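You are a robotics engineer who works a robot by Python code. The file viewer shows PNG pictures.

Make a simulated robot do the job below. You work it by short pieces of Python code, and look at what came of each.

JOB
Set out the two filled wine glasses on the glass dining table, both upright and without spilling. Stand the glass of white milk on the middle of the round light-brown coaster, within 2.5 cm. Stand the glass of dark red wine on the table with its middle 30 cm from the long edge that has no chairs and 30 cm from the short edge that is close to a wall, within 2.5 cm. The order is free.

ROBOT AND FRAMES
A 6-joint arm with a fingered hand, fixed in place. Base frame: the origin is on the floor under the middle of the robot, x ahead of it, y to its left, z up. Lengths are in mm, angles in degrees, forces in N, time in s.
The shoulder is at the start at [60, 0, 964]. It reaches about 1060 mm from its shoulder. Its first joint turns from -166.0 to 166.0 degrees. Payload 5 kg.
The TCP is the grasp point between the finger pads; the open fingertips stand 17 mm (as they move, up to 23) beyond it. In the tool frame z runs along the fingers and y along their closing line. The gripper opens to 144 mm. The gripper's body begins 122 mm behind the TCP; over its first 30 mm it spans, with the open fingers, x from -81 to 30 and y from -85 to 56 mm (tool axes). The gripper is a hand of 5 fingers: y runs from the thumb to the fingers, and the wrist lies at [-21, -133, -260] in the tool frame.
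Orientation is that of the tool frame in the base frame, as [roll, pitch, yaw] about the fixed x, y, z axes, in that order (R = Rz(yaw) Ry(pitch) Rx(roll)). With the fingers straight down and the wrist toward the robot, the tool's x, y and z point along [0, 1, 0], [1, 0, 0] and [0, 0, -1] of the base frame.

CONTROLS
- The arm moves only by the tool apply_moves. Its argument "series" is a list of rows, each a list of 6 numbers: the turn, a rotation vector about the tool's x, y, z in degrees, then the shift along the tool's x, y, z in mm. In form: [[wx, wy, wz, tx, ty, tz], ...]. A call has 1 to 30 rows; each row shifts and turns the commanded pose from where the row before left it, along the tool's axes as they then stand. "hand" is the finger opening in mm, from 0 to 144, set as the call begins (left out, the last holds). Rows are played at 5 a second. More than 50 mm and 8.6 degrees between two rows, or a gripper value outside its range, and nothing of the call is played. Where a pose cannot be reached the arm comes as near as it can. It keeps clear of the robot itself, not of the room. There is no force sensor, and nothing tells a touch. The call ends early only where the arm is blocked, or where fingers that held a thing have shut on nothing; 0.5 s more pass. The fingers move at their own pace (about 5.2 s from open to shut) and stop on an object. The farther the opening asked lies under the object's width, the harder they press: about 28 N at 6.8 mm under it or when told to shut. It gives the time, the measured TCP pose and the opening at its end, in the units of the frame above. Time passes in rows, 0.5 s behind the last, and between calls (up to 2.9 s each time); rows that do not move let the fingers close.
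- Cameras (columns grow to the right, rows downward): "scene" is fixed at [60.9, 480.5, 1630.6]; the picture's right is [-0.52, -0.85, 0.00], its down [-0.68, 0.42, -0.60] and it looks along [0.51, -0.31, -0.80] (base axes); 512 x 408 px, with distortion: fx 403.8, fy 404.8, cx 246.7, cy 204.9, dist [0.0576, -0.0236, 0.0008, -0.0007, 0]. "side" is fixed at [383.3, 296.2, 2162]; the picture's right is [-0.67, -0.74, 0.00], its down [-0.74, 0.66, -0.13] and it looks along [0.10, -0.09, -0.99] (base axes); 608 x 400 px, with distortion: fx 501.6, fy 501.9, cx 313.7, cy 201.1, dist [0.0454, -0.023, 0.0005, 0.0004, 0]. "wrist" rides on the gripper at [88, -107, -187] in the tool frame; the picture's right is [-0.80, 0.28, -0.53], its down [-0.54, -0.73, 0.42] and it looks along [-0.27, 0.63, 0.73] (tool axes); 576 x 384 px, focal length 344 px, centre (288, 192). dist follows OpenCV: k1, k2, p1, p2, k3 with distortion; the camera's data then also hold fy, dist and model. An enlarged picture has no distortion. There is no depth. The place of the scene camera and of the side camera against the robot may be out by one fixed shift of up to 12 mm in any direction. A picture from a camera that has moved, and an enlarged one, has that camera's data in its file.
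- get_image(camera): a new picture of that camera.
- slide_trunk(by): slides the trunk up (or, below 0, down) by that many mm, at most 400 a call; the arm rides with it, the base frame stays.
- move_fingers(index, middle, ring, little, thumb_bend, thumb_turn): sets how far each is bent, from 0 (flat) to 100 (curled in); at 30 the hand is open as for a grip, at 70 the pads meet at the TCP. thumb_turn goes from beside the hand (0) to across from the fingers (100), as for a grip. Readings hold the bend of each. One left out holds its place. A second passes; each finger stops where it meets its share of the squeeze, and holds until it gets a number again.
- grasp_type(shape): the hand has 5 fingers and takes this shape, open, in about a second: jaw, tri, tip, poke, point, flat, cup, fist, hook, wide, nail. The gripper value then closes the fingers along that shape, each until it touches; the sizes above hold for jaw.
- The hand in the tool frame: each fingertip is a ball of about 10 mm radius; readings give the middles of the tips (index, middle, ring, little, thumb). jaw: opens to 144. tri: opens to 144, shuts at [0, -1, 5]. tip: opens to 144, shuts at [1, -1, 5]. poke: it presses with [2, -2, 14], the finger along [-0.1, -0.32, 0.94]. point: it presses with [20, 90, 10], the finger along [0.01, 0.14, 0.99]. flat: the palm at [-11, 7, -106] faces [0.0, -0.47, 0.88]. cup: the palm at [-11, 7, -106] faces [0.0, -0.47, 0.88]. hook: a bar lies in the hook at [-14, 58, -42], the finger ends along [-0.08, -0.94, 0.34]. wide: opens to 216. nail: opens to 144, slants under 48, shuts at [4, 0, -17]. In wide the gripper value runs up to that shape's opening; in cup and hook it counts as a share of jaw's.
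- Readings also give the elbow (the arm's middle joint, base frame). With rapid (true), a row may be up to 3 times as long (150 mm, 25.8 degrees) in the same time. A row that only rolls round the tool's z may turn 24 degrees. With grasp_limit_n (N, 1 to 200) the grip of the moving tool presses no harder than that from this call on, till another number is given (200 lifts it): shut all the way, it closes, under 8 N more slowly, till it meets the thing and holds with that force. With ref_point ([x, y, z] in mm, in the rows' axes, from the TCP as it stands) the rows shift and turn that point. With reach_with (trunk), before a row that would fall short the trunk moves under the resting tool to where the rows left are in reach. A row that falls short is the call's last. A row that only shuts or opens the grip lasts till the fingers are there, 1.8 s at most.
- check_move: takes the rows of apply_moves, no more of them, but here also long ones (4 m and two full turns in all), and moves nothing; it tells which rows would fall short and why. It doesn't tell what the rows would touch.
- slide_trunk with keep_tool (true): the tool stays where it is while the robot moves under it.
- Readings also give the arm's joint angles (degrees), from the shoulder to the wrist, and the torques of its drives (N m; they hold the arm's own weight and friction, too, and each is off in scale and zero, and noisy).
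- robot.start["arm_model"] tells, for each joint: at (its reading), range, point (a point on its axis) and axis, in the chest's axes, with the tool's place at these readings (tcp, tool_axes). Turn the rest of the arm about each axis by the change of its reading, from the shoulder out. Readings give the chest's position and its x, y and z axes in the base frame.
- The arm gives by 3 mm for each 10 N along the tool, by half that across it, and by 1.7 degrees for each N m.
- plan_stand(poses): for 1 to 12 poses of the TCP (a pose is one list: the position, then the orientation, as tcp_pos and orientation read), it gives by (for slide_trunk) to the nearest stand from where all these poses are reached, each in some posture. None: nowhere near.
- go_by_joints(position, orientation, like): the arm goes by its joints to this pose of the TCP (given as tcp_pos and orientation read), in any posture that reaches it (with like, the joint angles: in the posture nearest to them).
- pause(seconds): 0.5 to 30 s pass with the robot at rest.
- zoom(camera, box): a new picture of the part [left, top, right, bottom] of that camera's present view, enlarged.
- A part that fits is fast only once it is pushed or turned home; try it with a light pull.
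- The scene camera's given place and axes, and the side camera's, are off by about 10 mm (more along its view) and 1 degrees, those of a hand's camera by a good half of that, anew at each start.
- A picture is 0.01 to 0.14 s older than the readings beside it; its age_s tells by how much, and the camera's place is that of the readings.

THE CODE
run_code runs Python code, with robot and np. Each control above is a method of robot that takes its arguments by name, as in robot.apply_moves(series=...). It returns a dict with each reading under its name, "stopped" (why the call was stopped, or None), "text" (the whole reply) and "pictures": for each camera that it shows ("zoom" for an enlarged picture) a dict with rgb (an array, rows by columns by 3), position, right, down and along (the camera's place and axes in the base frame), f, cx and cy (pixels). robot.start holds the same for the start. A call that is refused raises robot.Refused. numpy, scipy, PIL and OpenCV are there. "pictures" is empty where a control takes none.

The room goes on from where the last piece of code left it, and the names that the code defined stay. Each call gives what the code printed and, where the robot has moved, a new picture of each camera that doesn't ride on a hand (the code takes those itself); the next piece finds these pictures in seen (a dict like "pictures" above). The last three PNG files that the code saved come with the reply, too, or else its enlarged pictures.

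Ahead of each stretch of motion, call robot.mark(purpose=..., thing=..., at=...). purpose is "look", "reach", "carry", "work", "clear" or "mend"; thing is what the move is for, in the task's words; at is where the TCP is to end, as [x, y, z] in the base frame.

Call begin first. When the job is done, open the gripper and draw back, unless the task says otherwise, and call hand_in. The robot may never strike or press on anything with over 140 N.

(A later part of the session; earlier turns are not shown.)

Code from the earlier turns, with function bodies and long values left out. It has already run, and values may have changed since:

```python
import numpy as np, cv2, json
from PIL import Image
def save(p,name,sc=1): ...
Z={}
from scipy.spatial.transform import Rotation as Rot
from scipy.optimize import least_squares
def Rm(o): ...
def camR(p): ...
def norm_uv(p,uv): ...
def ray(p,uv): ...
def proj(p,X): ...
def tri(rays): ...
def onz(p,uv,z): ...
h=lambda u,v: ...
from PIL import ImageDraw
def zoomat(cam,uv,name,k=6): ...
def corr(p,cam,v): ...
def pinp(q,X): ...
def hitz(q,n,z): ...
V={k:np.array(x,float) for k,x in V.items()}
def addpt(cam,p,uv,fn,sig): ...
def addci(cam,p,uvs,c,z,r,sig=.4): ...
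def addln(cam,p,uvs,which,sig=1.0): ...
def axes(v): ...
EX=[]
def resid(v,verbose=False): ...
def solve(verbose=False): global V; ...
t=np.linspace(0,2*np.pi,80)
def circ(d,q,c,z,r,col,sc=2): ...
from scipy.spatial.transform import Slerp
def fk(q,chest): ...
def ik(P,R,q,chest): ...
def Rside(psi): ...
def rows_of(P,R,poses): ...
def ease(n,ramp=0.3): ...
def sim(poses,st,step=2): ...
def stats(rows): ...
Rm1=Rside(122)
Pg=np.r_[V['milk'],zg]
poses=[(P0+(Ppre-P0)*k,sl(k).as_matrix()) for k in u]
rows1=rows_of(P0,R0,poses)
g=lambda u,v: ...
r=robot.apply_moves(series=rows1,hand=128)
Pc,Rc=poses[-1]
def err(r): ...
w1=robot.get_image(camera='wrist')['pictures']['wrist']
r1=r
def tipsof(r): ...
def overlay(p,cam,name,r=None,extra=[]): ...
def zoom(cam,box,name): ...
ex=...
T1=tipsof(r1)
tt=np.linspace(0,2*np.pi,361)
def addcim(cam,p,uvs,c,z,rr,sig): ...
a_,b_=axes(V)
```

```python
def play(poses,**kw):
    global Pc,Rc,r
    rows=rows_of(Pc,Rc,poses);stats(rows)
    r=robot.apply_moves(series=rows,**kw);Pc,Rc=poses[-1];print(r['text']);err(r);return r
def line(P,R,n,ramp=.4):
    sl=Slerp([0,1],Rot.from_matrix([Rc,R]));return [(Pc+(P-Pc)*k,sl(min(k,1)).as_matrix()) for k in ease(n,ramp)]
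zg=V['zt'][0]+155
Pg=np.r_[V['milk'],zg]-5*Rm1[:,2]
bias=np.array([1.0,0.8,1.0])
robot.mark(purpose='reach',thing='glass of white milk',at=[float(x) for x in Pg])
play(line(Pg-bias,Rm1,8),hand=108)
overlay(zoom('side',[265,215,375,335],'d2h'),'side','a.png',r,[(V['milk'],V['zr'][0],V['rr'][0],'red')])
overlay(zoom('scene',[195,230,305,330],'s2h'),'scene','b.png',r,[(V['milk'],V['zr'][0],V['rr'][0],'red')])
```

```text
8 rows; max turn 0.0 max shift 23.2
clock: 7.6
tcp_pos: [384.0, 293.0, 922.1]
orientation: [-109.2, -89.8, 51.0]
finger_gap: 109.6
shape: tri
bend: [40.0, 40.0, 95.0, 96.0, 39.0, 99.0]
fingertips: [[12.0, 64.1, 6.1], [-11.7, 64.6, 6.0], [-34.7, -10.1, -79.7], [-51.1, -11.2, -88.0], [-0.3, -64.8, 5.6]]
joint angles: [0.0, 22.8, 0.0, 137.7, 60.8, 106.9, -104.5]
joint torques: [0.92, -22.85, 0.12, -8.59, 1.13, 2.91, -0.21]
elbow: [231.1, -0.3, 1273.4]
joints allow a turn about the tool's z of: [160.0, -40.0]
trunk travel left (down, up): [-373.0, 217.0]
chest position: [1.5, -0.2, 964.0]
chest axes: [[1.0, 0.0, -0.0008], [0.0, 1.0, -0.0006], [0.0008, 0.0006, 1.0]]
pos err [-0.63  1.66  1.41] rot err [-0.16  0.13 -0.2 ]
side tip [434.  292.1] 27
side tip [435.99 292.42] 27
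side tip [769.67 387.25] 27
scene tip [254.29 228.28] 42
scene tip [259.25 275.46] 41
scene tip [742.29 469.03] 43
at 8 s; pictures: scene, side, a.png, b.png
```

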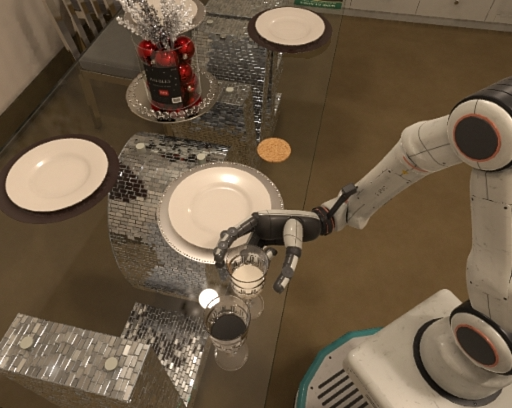

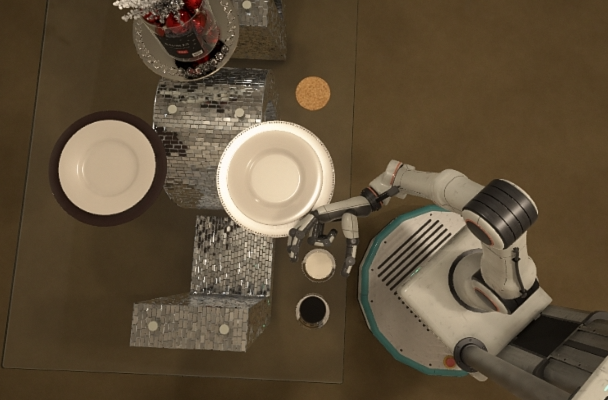

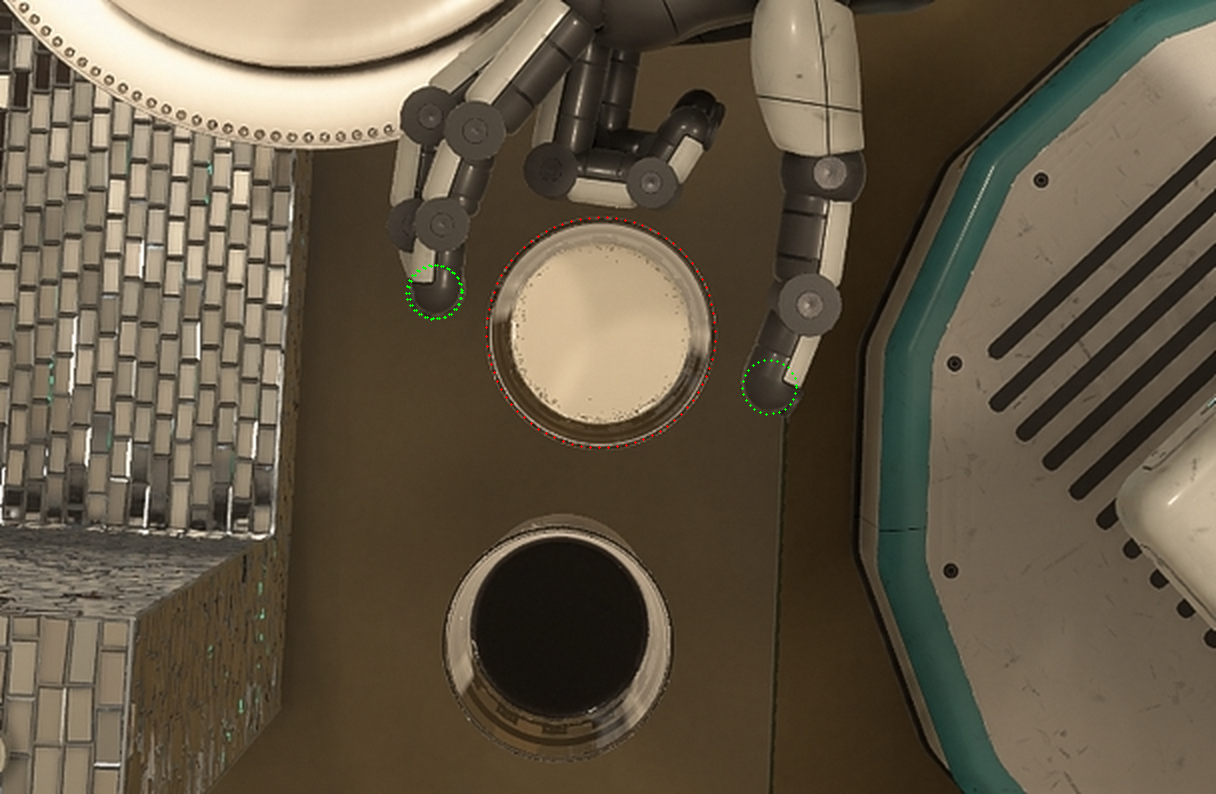

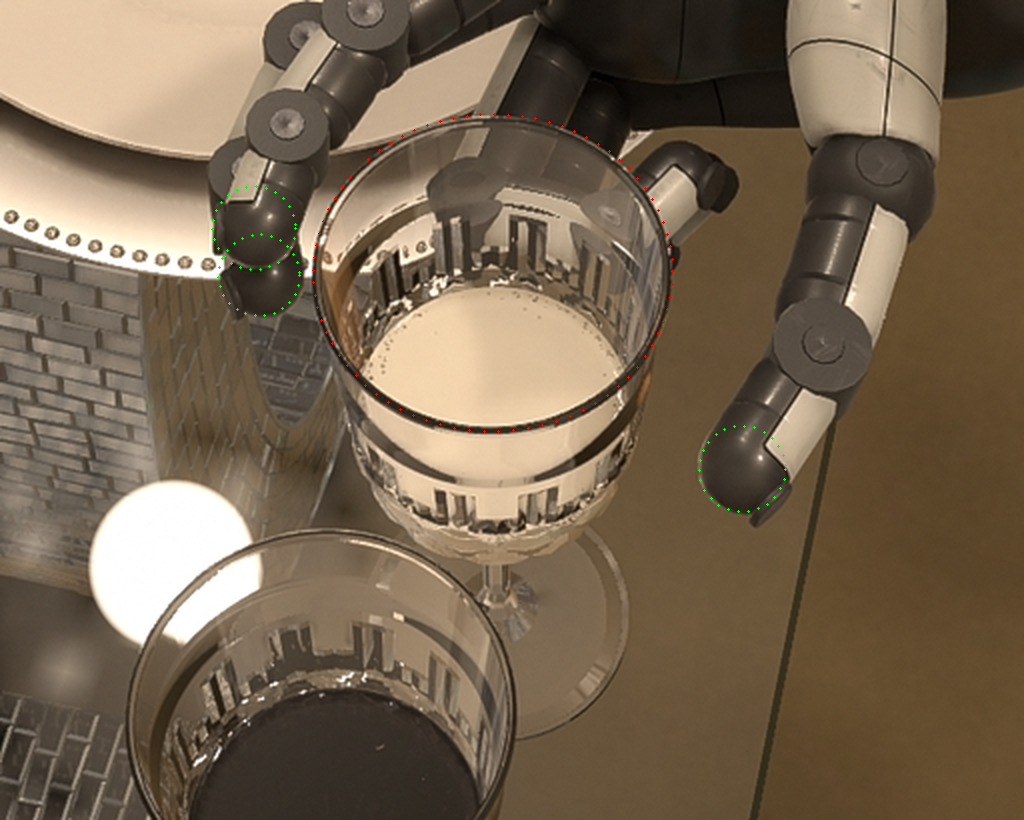

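```python
r=robot.apply_moves(series=[[0]*6],hand=0,grasp_limit_n=16);print(r['text']);err(r)
ex=[(V['milk'],V['zr'][0],V['rr'][0],'red'),(V['milk'],V['zt'][0],V['rf'][0],'red')]
overlay(zoom('side',[265,215,375,335],'d3h'),'side','a.png',r,ex[:1])
overlay(zoom('scene',[195,230,305,330],'s3h'),'scene','b.png',r,ex)
w3=robot.get_image(camera='wrist')['pictures']['wrist'];overlay(w3,'wrist','c.png',r,ex);r3=r
```

```text
clock: 10.1
tcp_pos: [384.3, 292.7, 922.4]
orientation: [-135.4, -89.8, 77.2]
finger_gap: 63.0
shape: tri
bend: [54.0, 55.0, 99.0, 100.0, 51.0, 100.0]
fingertips: [[12.6, 38.9, 6.4], [-12.1, 38.5, 5.9], [-34.6, -10.5, -85.2], [-50.7, -10.2, -94.4], [-0.6, -48.1, 4.4]]
joint angles: [0.1, 22.7, 0.0, 137.7, 60.8, 106.9, -104.4]
joint torques: [0.89, -23.32, 1.03, -8.99, 1.07, 3.05, -0.27]
elbow: [231.1, -0.3, 1273.4]
joints allow a turn about the tool's z of: [160.0, -40.0]
trunk travel left (down, up): [-373.0, 217.0]
chest position: [1.6, -0.2, 964.0]
chest axes: [[1.0, 0.0, -0.0008], [0.0, 1.0, -0.0007], [0.0008, 0.0007, 1.0]]
pos err [-0.33  1.36  1.71] rot err [-0.2   0.04 -0.2 ]
side tip [499.39 310.63] 27
side tip [502.8  310.16] 27
side tip [727.18 370.47] 27
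scene tip [346.2  267.09] 42
scene tip [353.25 315.81] 41
scene tip [679.62 434.06] 43
wrist tip [576.48 443.61] 26
wrist tip [627.41 477.15] 26
wrist tip [534.01 687.12] 33
at 10 s; pictures: scene, side, a.png, b.png, c.png
```

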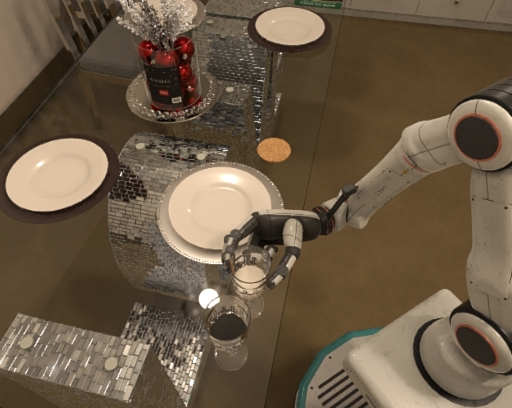

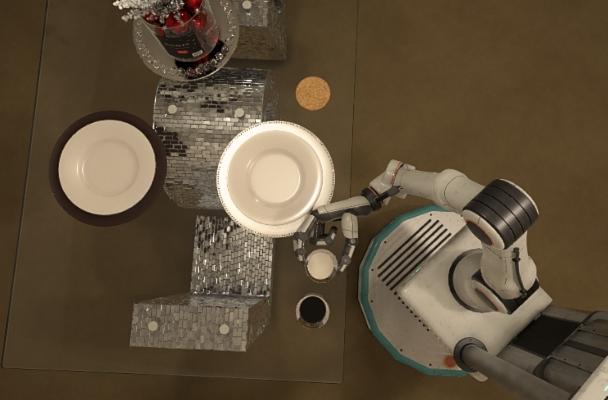

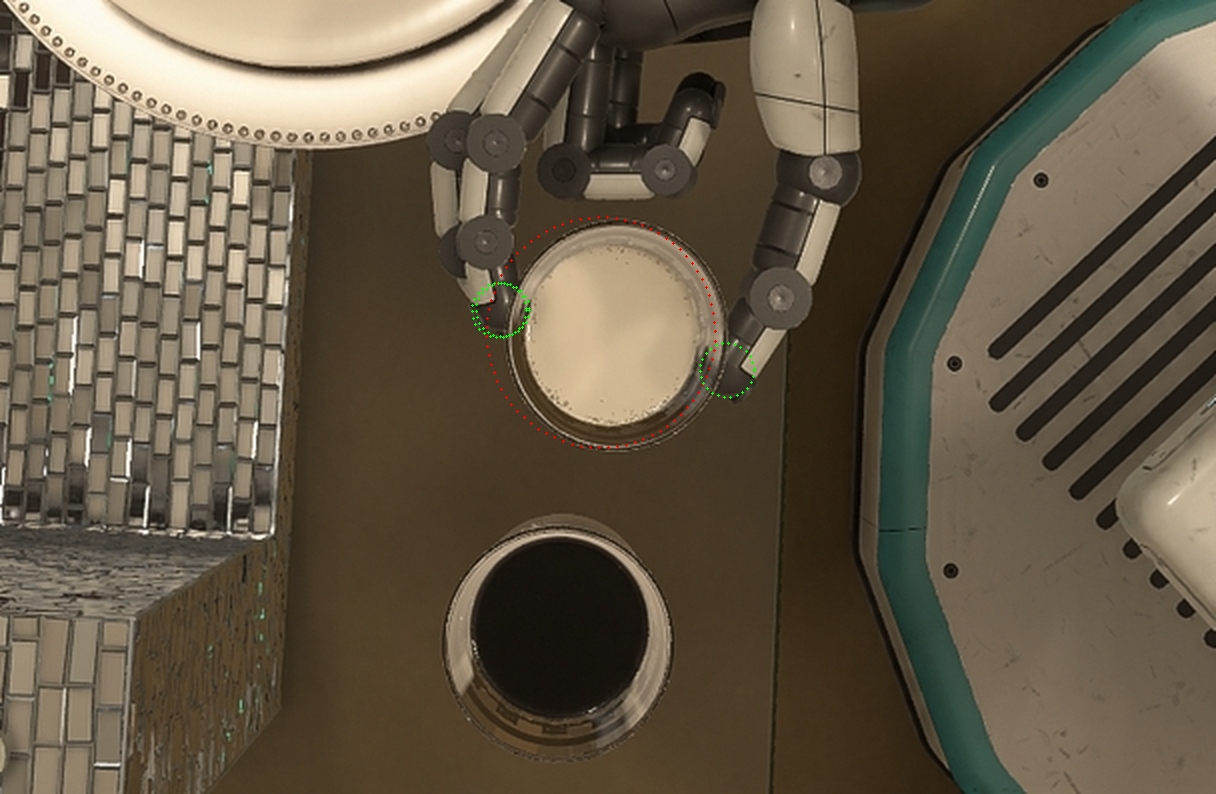

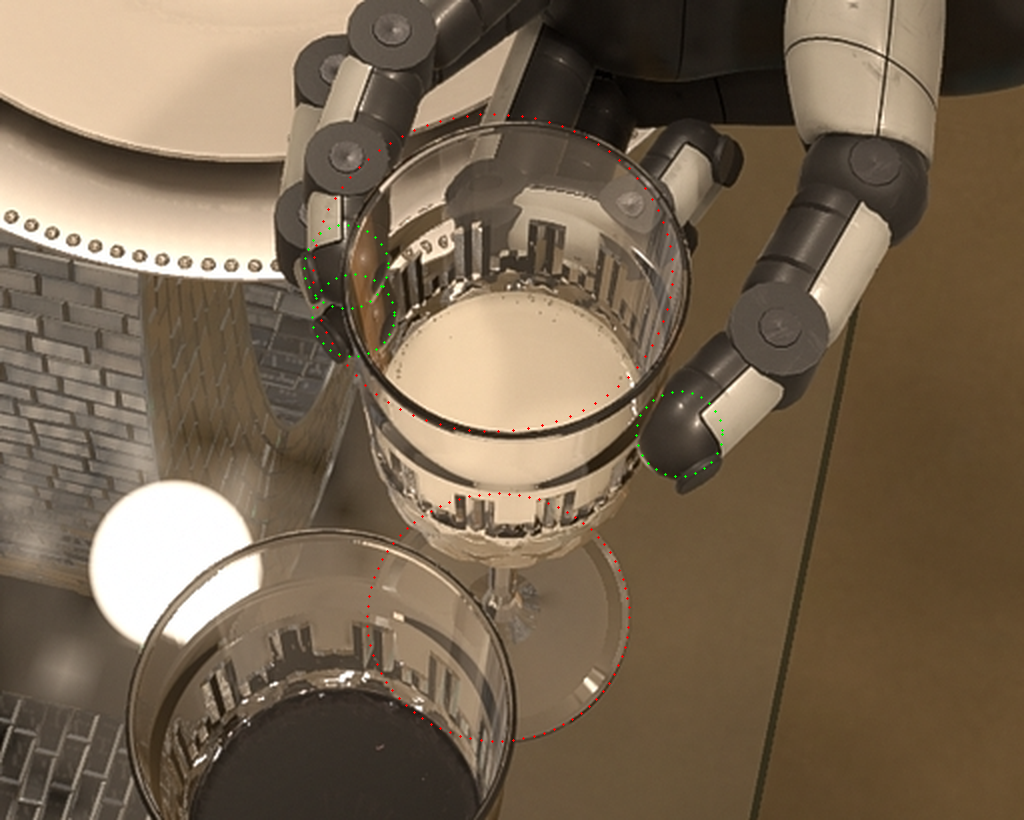

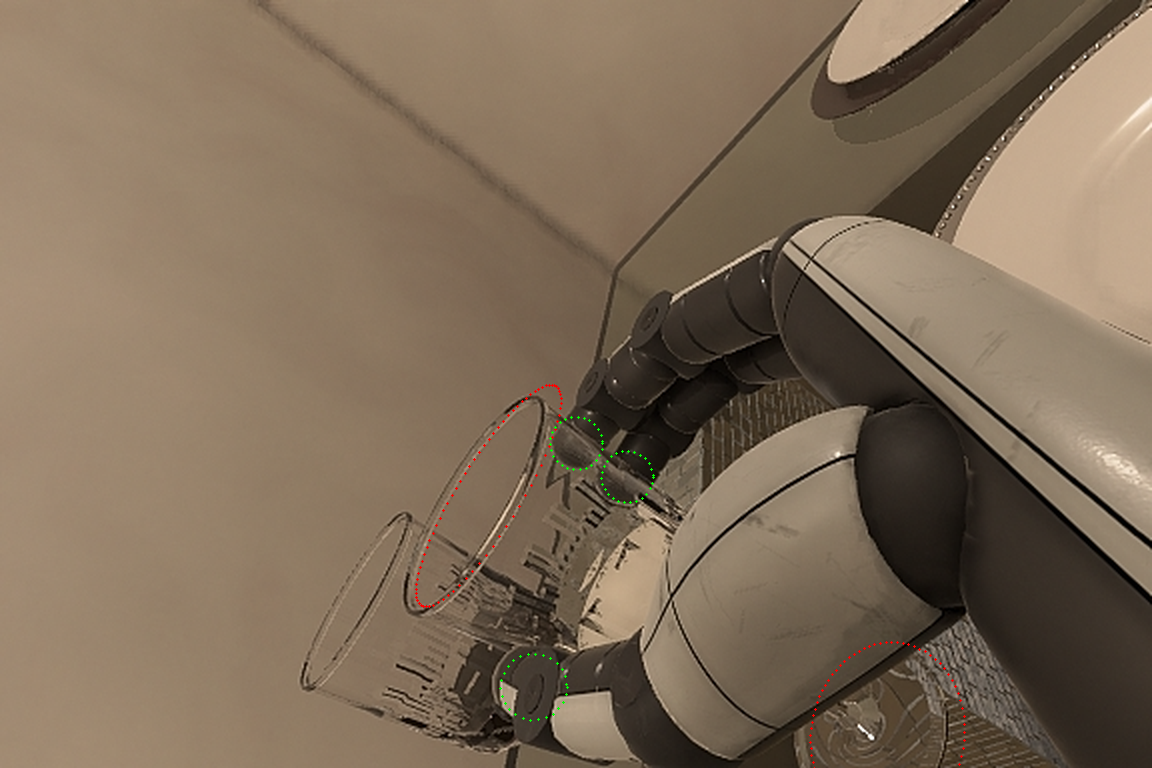

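```python
p=zoom('side',[285,240,355,288],'d3z');save(p,'a.png',2)
p=zoom('wrist',[180,180,380,384],'w3z');save(p,'b.png',2)
p=zoom('scene',[215,240,295,305],'s3z');save(p,'c.png',2)
print(Z['d3z']['f'])
```

```text
4155.7
at 10 s; pictures: a.png, b.png, c.png
```

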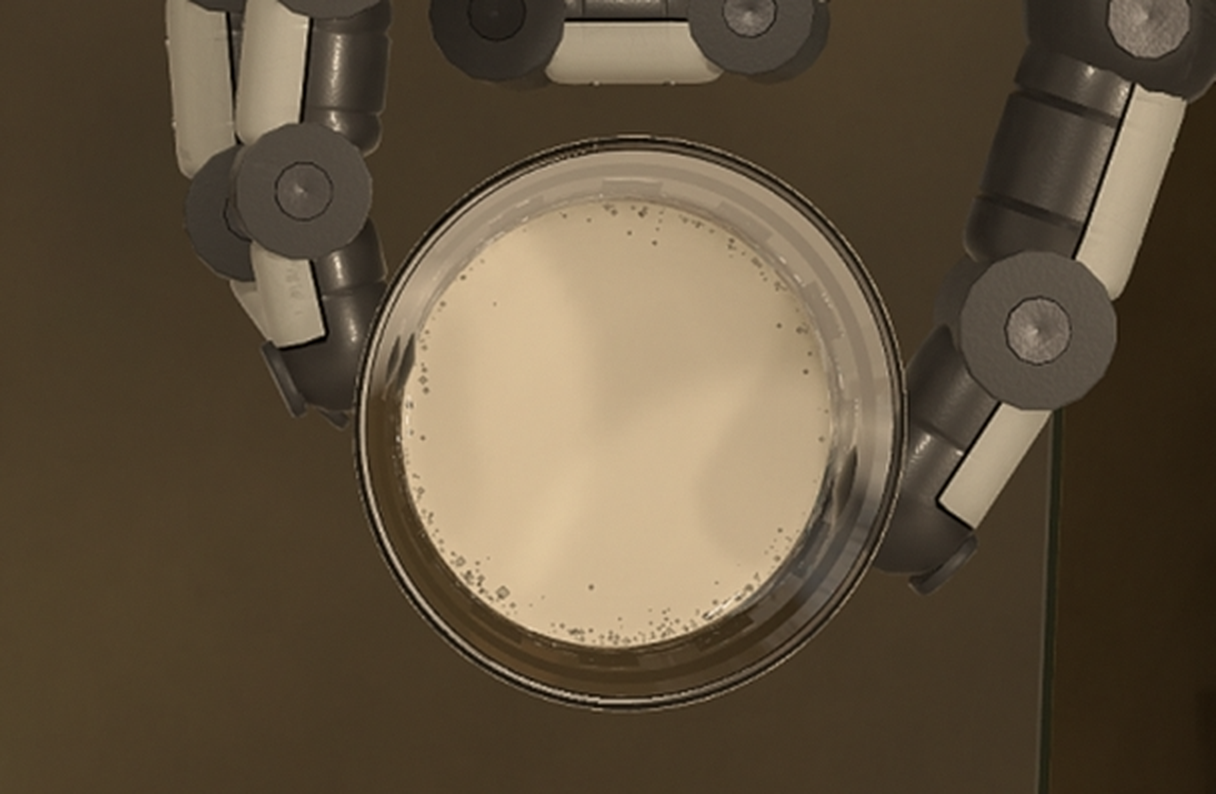

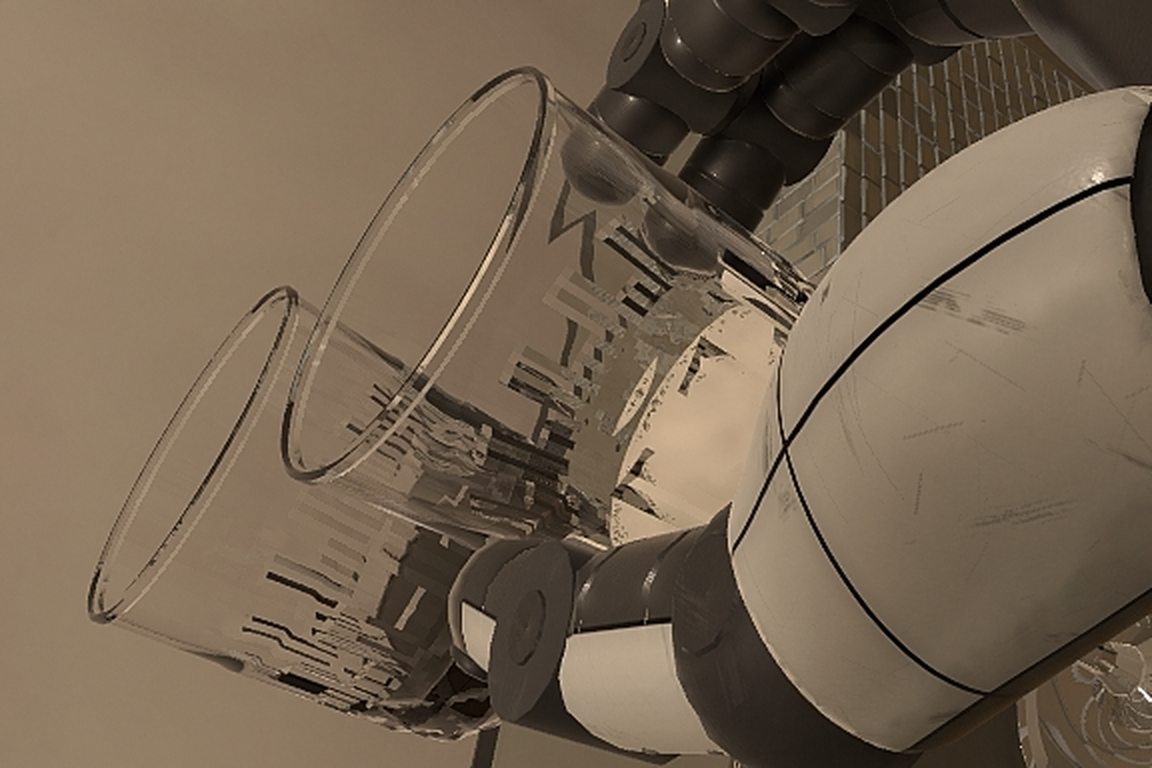

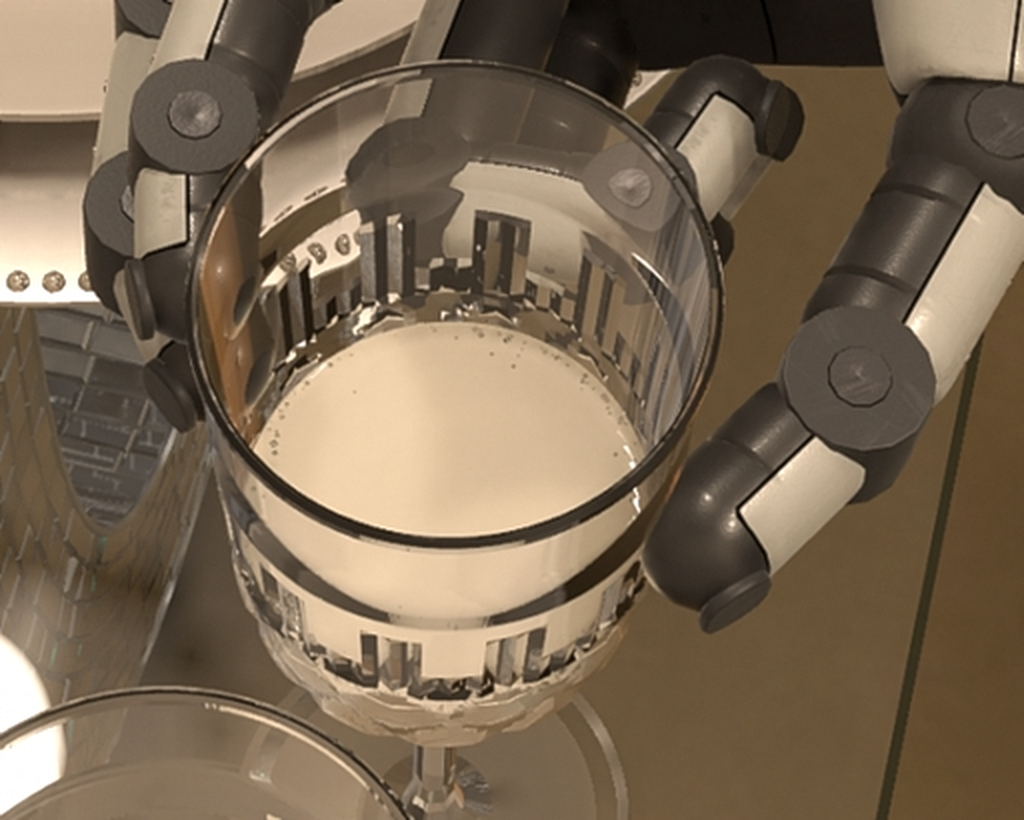

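```python
robot.mark(purpose='carry',thing='glass of white milk',at=[float(V['co'][0]),float(V['co'][1]),float(zg+5.5)])
P1=Pc.copy()
poses=[(P1+np.array([0,0,60*k])-20*k**3*Rc[:,2],Rc) for k in ease(7,.45)]
play(poses,grasp_limit_n=12);r4=r
p=zoom('side',[275,222,365,292],'d4z');save(p,'a.png',2)
p=zoom('scene',[205,228,295,315],'s4z');save(p,'b.png',2)
w4=robot.get_image(camera='wrist')['pictures']['wrist'];save(w4,'c.png',2)
```

```text
7 rows; max turn 0.0 max shift 16.1
clock: 11.8
tcp_pos: [396.8, 275.4, 980.7]
orientation: [-135.4, -89.8, 77.2]
finger_gap: 63.0
shape: tri
bend: [54.0, 55.0, 100.0, 100.0, 51.0, 100.0]
fingertips: [[12.6, 38.9, 6.4], [-12.5, 38.2, 6.6], [-36.1, -5.1, -93.7], [-53.2, -6.8, -100.0], [0.3, -48.5, 3.9]]
joint angles: [2.6, 13.7, 0.0, 136.5, 57.8, 107.4, -94.4]
joint torques: [-0.2, -20.96, 1.23, -11.03, 1.82, 3.39, -0.23]
elbow: [180.4, -5.9, 1298.3]
joints allow a turn about the tool's z of: [140.0, -40.0]
trunk travel left (down, up): [-373.0, 217.0]
chest position: [1.5, -0.2, 964.0]
chest axes: [[1.0, 0.0, -0.0007], [0.0, 1.0, -0.0006], [0.0007, 0.0006, 1.0]]
pos err [1.57 1.03 0.01] rot err [-0.2   0.04 -0.2 ]
at 12 s; pictures: scene, side, a.png, b.png, c.png
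```

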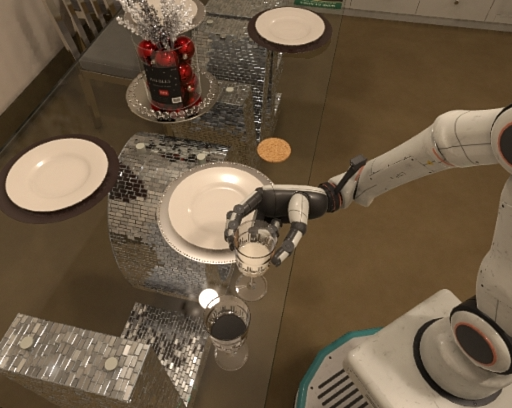

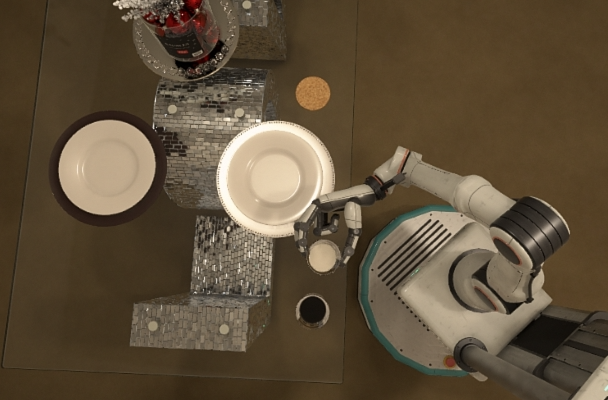

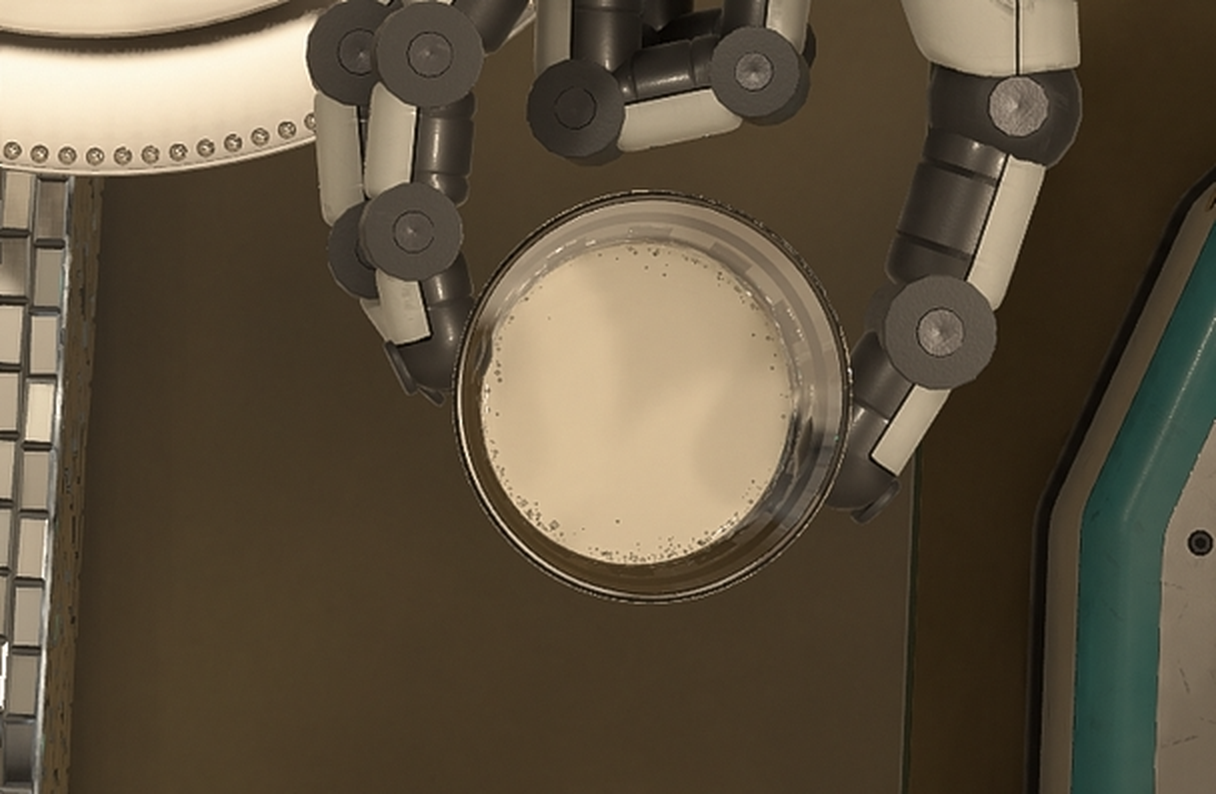

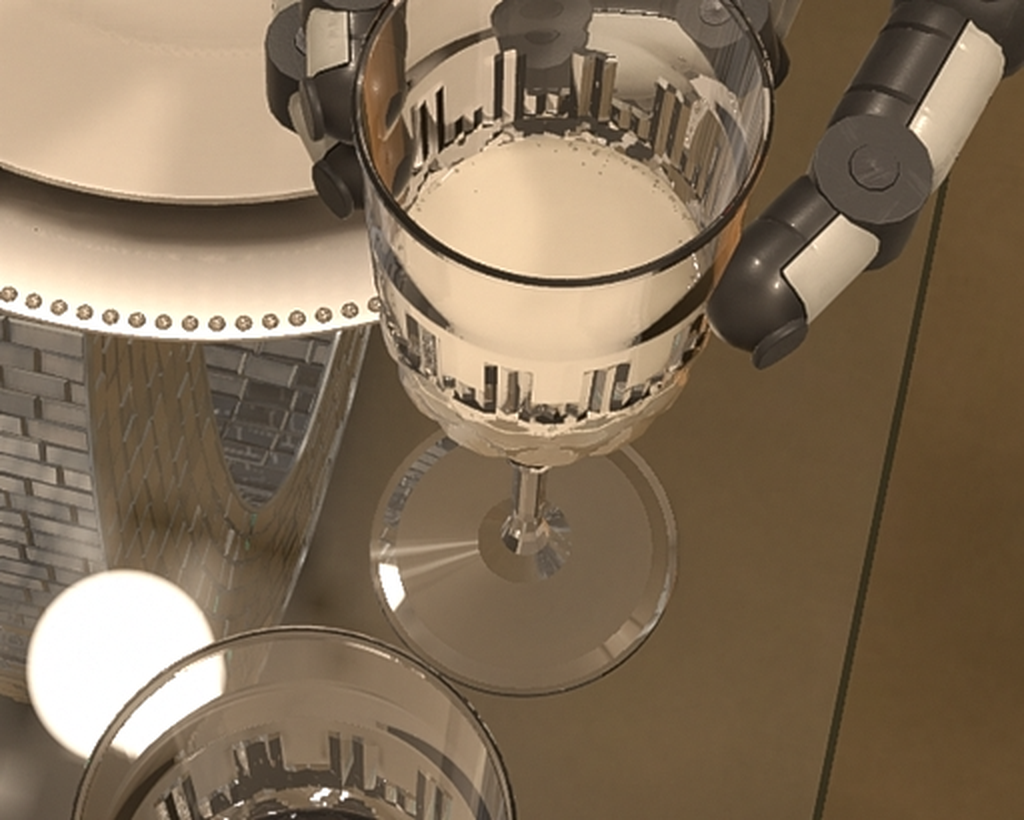

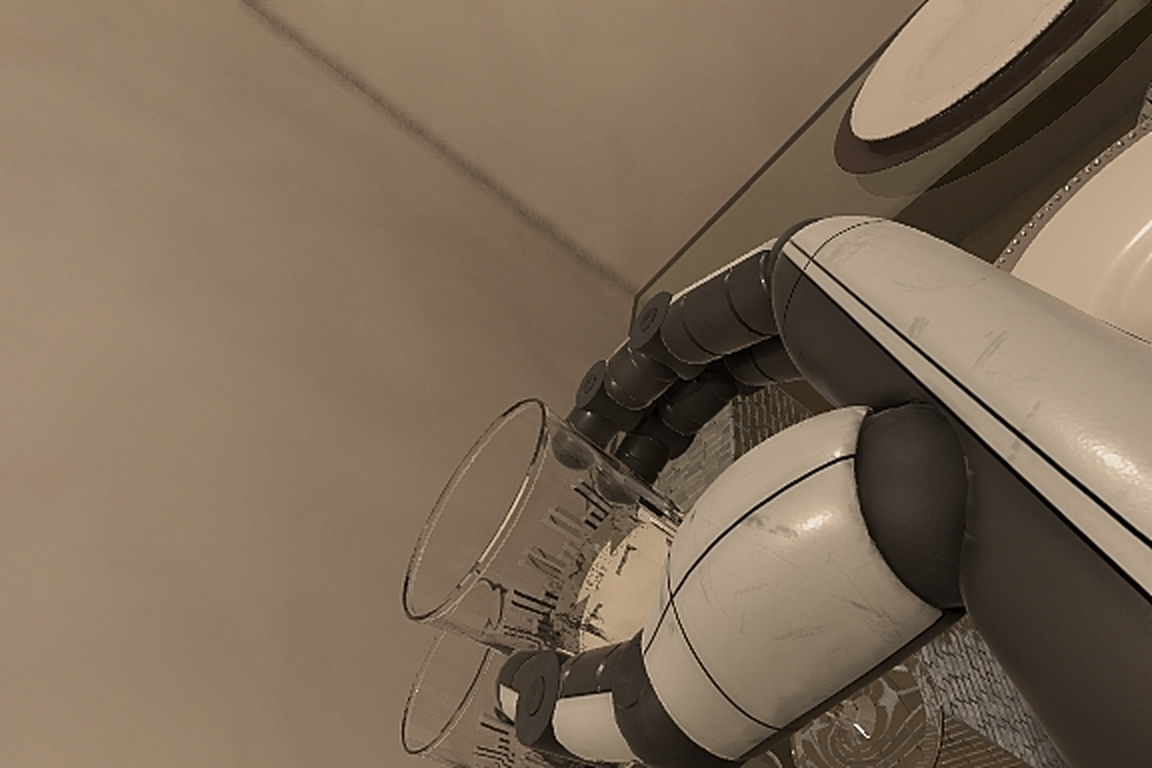

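```python
HG=float(V['zr'][0]-V['zt'][0])
def cdist(q,X,n):
    U=pinp(q,X);out=[]
    for k in n:
        i=np.argmin(np.linalg.norm((U[1:]+U[:-1])/2-k,axis=1));e=U[i+1]-U[i];e/=np.linalg.norm(e)
        out.append((e[0]*(k-U[i])[1]-e[1]*(k-U[i])[0])*((X[i]-q['position'])@q['along']))
    return out
def glassfit(ob,F0):
    def f(x):
        Rg=Rot.from_rotvec(np.radians([x[3],x[4],0])).as_matrix();out=[]
        for cam,p,part,uvs in ob:
            rr,hh=(V['rr'][0],HG) if part=='rim' else (V['rf'][0],0)
            X=np.c_[rr*np.cos(tt),rr*np.sin(tt),np.full(len(tt),hh)]@Rg.T+x[:3]
            out+=cdist(corr(p,cam,V),X,norm_uv(p,[h(*u) for u in uvs]))
        return out
    o=least_squares(f,np.r_[F0,0,0]);n=Rot.from_rotvec(np.radians([o.x[3],o.x[4],0])).apply([0,0,1])
    print('foot',o.x[:3],'tilt',o.x[3:],'res',o.fun);return o.x[:3],n
F,n=glassfit([('side',Z['d4z'],'rim',[(452,396),(854,398),(653,189),(653,604)]),
 ('scene',Z['s4z'],'rim',[(355,95),(775,100),(563,286)]),
 ('scene',Z['s4z'],'foot',[(369,555),(678,555),(524,696),(440,433),(628,447)]),
 ('wrist',w4,'rim',[(533,398),(416,623),(463,468),(498,541)])],[397,280,826])
Rt=Rm(r['orientation']);Ft=Rt.T@(F-r['tcp_pos']);nt=Rt.T@n;print('in tool',Ft,np.degrees(nt))
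```

```text
foot [393.34 281.91 826.61] tilt [ 1.84 -1.21] res [-1.11 -0.44  0.14  0.35 -1.51 -0.99  0.05 -0.17 -0.79 -0.33 -0.42  0.05 -0.84 -1.21 -0.42 -1.03]
in tool [-154.07    0.87    7.73] [57.25 -2.14 -1.07]
at 12 s; pictures: none, as the robot has not moved
```

```python
def level(psi,nt):
    Rs=Rside(psi);n=Rs@nt;ax=np.cross(n,[0,0,1]);return Rot.from_rotvec(ax/np.linalg.norm(ax)*np.arcsin(np.linalg.norm(ax))).as_matrix()@Rs
def bez(ctrl,n,ramp=.35):
    from math import comb
    c=np.array(ctrl,float);m=len(c)-1;u=np.linspace(0,1,1001)
    B=np.array([comb(m,i)*u**i*(1-u)**(m-i) for i in range(m+1)]).T@c
    L=np.r_[0,np.cumsum(np.linalg.norm(np.diff(B,axis=0),axis=1))];k=ease(n,ramp)
    return np.array([np.interp(k*L[-1],L,B[:,j]) for j in range(3)]).T,k
Rp=level(80,nt);Pp=np.r_[V['co'],V['zc']]-Rp@Ft;print(Pp)
Pe=Pp+[0,0,14]
pts,k=bez([Pc,Pc+[60,-90,25],Pe+[-130,70,65],Pe+[0,0,50],Pe],22)
sl=Slerp([0,1],Rot.from_matrix([Rc,Rp]));poses=[(p,sl(min(1,kk)).as_matrix()) for p,kk in zip(pts,k)]
for p,R in poses[::2]:
    f=p+R@Ft;print(f.round(),'gap to charger',round(np.linalg.norm(f[:2]-[643,222])-166-36))
sim(poses,r,5)
ck=robot.check_move(series=rows_of(Pc,Rc,poses));print(ck['text'])
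if ck['text'].startswith('every row'):
    robot.mark(purpose='carry',thing='glass of white milk',at=[float(x) for x in Pp])
    play(poses);r5=r
    p=zoom('scene',[235,85,325,170],'s5z');save(p,'a.png',2)
    p=zoom('side',[270,30,360,120],'d5z');save(p,'b.png',2)
    w5=robot.get_image(camera='wrist')['pictures']['wrist'];save(w5,'c.png',2)
```

```text
[762.86 -28.99 926.29]
[392. 281. 827.] gap to charger 56
[399. 272. 829.] gap to charger 47
[422. 243. 835.] gap to charger 20
[464. 199. 841.] gap to charger -21
[515. 152. 844.] gap to charger -56
[569. 108. 844.] gap to charger -66
[624.  65. 841.] gap to charger -44
[681.  26. 833.] gap to charger -2
[731.  -7. 818.] gap to charger 43
[756. -22. 798.] gap to charger 67
[759. -23. 787.] gap to charger 69
0 [395. 274. 981.] [  3.  14.   0. 137.  58. 108. -95.] 0.0 elb [ 185.   -6. 1298.] wr [420. -17. 960.]
5 [444. 216. 992.] [ 12.  15.   0. 133.  55. 109. -92.] 0.0 elb [ 186.  -26. 1296.] wr [436. -77. 972.]
10 [573. 101. 998.] [ 23.  23.   0. 117.  59. 105. -83.] 0.0 elb [ 223.  -68. 1274.] wr [ 491. -180.  981.]
15 [712.   2. 981.] [ 26.  36.   0.  99.  70.  94. -72.] 0.0 elb [ 276. -107. 1227.] wr [ 562. -250.  967.]
20 [763. -29. 941.] [ 27.  43.   0.  92.  77.  88. -72.] 0.0 elb [ 304. -122. 1195.] wr [ 586. -262.  929.]
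21 [763. -29. 940.] [ 27.  43.   0.  92.  77.  88. -72.] 0.0 elb [ 304. -122. 1195.] wr [ 586. -262.  929.]
every row is in reach
fingertips at the last pose, as now bent (base frame): [[802.0, -30.0, 951.0], [800.0, -30.0, 926.0], [739.0, -120.0, 907.0], [736.0, -127.0, 890.0], [715.0, -17.0, 942.0]]
22 rows; max turn 2.9 max shift 34.9
clock: 16.5
tcp_pos: [763.2, -31.0, 940.1]
orientation: [-116.1, -87.7, 16.2]
finger_gap: 63.3
shape: tri
bend: [54.0, 55.0, 100.0, 100.0, 51.0, 100.0]
fingertips: [[12.6, 38.9, 6.4], [-12.5, 38.2, 6.6], [-36.1, -5.1, -93.7], [-53.2, -6.8, -100.0], [0.3, -48.5, 3.9]]
joint angles: [26.7, 43.3, 0.0, 92.2, 77.2, 88.7, -72.0]
joint torques: [-0.03, -37.02, 1.26, -15.58, 2.65, 3.17, -0.13]
elbow: [301.5, -122.3, 1194.9]
joints allow a turn about the tool's z of: [110.0, -90.0]
trunk travel left (down, up): [-373.0, 217.0]
chest position: [1.4, -0.9, 963.3]
chest axes: [[1.0, 0.0, -0.0015], [0.0, 1.0, 0.0003], [0.0015, -0.0003, 1.0]]
pos err [ 0.34 -2.01 -0.19] rot err [ 0.04 -0.08  0.1 ]
at 17 s; pictures: scene, side, a.png, b.png, c.png
```

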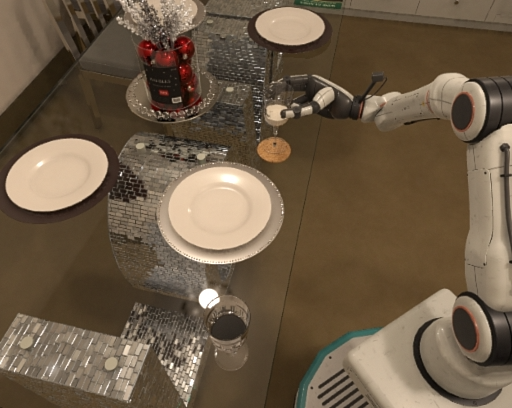

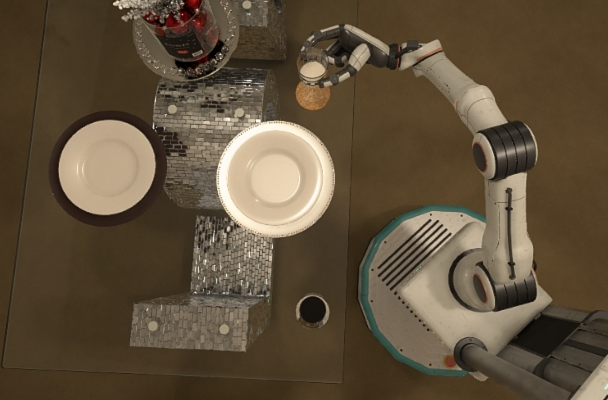

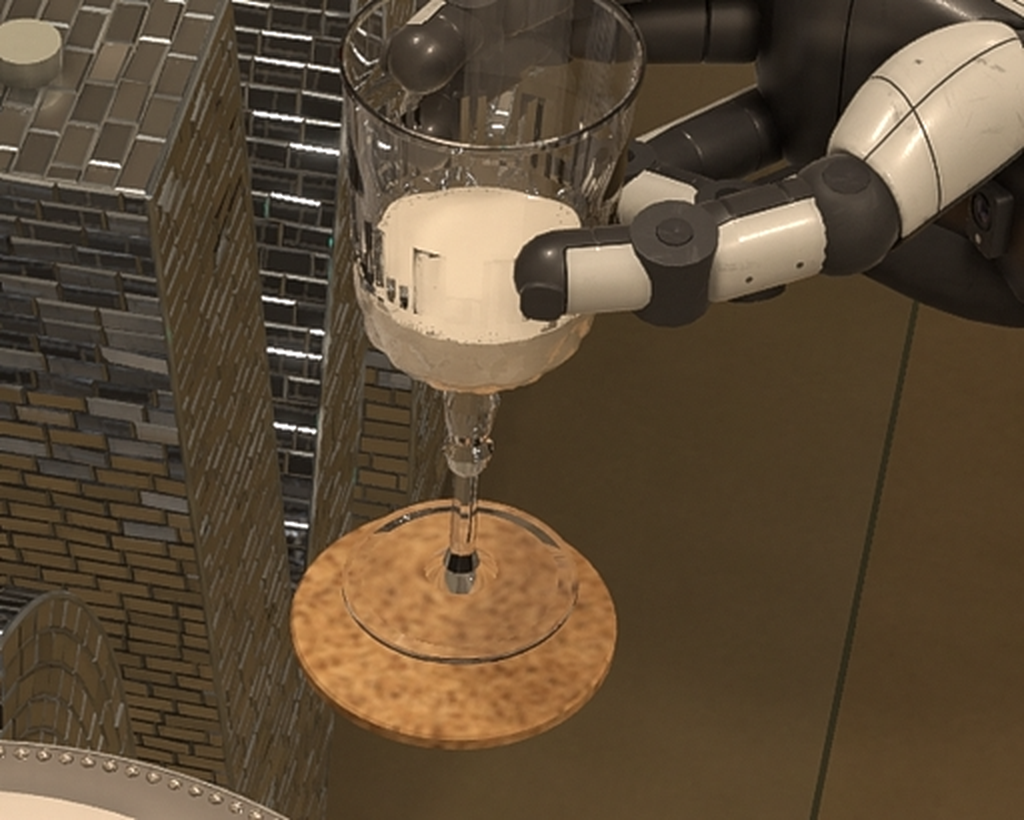

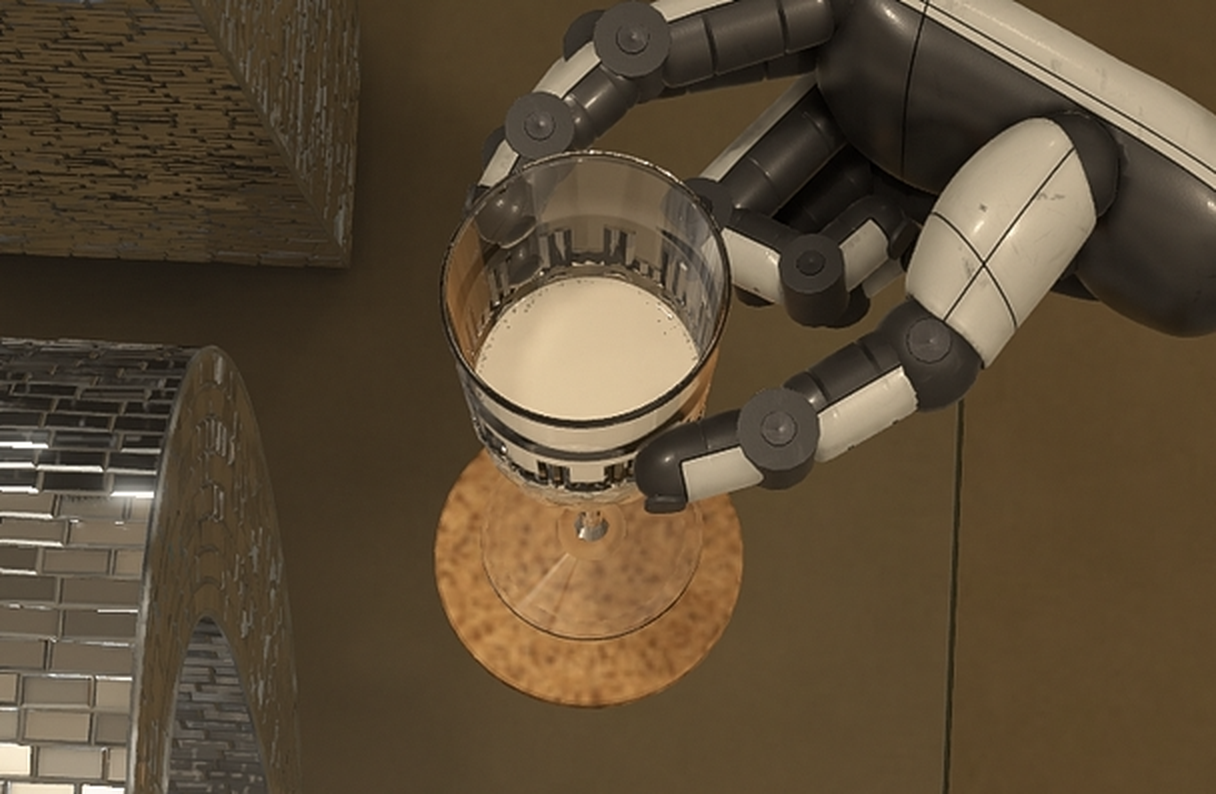

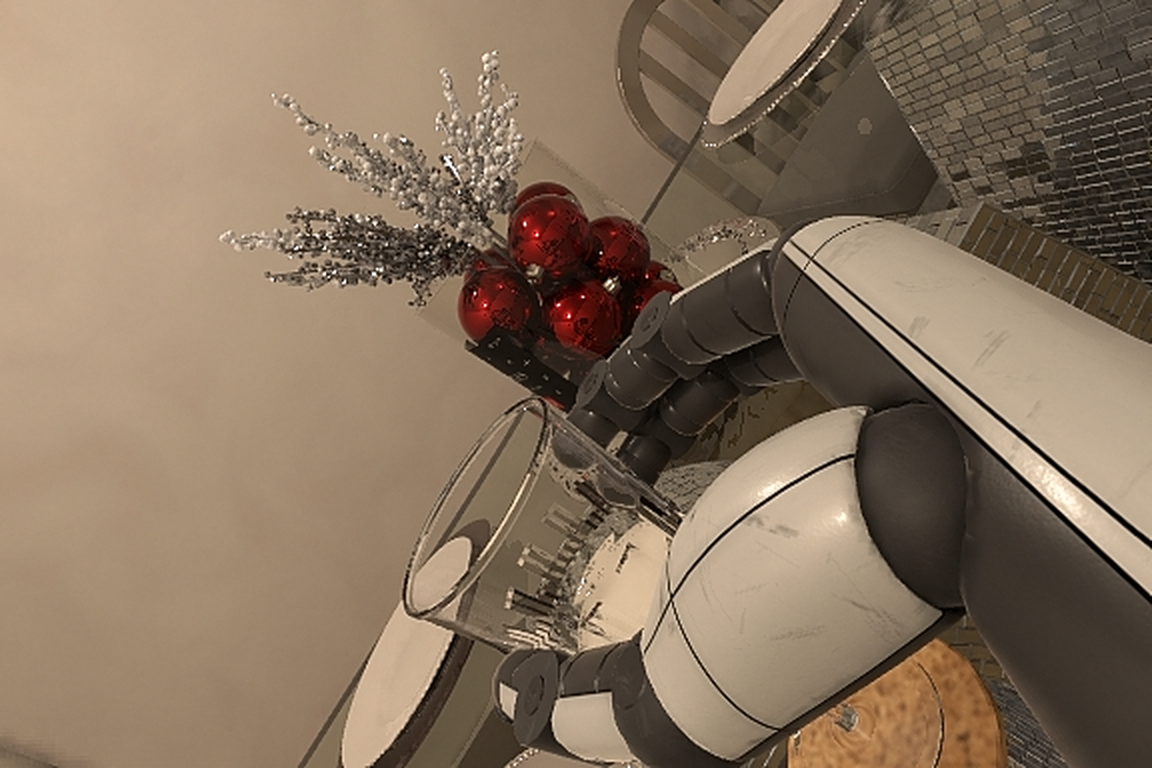

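```python
F,n=glassfit([('side',Z['d5z'],'rim',[(440,290),(732,285),(587,149),(586,428)]),
 ('side',Z['d5z'],'foot',[(481,535),(703,533),(592,639)]),
 ('scene',Z['s5z'],'rim',[(340,55),(646,58),(495,152)]),
 ('scene',Z['s5z'],'foot',[(341,582),(580,584),(461,663),(461,500)])],[759,-23,786])
print('coaster',V['co'],V['zc'])
Rt=Rm(r['orientation']);print('in tool',Rt.T@(F-r['tcp_pos']),np.degrees(Rt.T@n))
```

```text
foot [760.31 -26.08 786.65] tilt [0.06 0.13] res [-0.48 -0.26 -0.43 -0.25 -0.24 -0.28 -0.01 -0.32 -0.53  0.02  0.43  0.48 -0.63 -0.37]
coaster [758.89 -23.36] [772.17]
in tool [-153.38    1.84    7.06] [57.25 -1.93 -1.05]
at 17 s; pictures: none, as the robot has not moved
```

```python
Pd=Pc+np.r_[V['co']-F[:2],-15.3]
robot.mark(purpose='carry',thing='glass of white milk',at=[float(x) for x in Pd])
play(line(Pd,Rc,5,.5));r6=r
p=zoom('scene',[235,85,325,170],'s6z');save(p,'a.png',2)
p=zoom('side',[270,30,360,120],'d6z');save(p,'b.png',2)
```

```text
5 rows; max turn 0.0 max shift 6.0
clock: 17.8
tcp_pos: [760.7, -27.8, 926.6]
orientation: [-116.1, -87.8, 16.2]
finger_gap: 63.4
shape: tri
bend: [54.0, 55.0, 100.0, 100.0, 52.0, 100.0]
fingertips: [[13.4, 39.3, 6.2], [-13.0, 36.7, 5.0], [-36.1, -5.1, -93.7], [-53.2, -6.8, -100.0], [1.4, -48.8, 4.0]]
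joint angles: [26.6, 44.6, 0.0, 92.4, 77.7, 89.2, -73.8]
joint torques: [-0.55, -34.33, 0.79, -14.09, 1.47, 2.2, -0.46]
elbow: [306.1, -124.7, 1189.1]
joints allow a turn about the tool's z of: [110.0, -80.0]
trunk travel left (down, up): [-373.0, 217.0]
chest position: [1.1, -0.9, 963.4]
chest axes: [[1.0, -0.0001, -0.0012], [0.0001, 1.0, 0.0003], [0.0012, -0.0003, 1.0]]
pos err [-0.74 -1.53  1.61] rot err [ 0.07 -0.18  0.1 ]
at 18 s; pictures: scene, side, a.png, b.png
```

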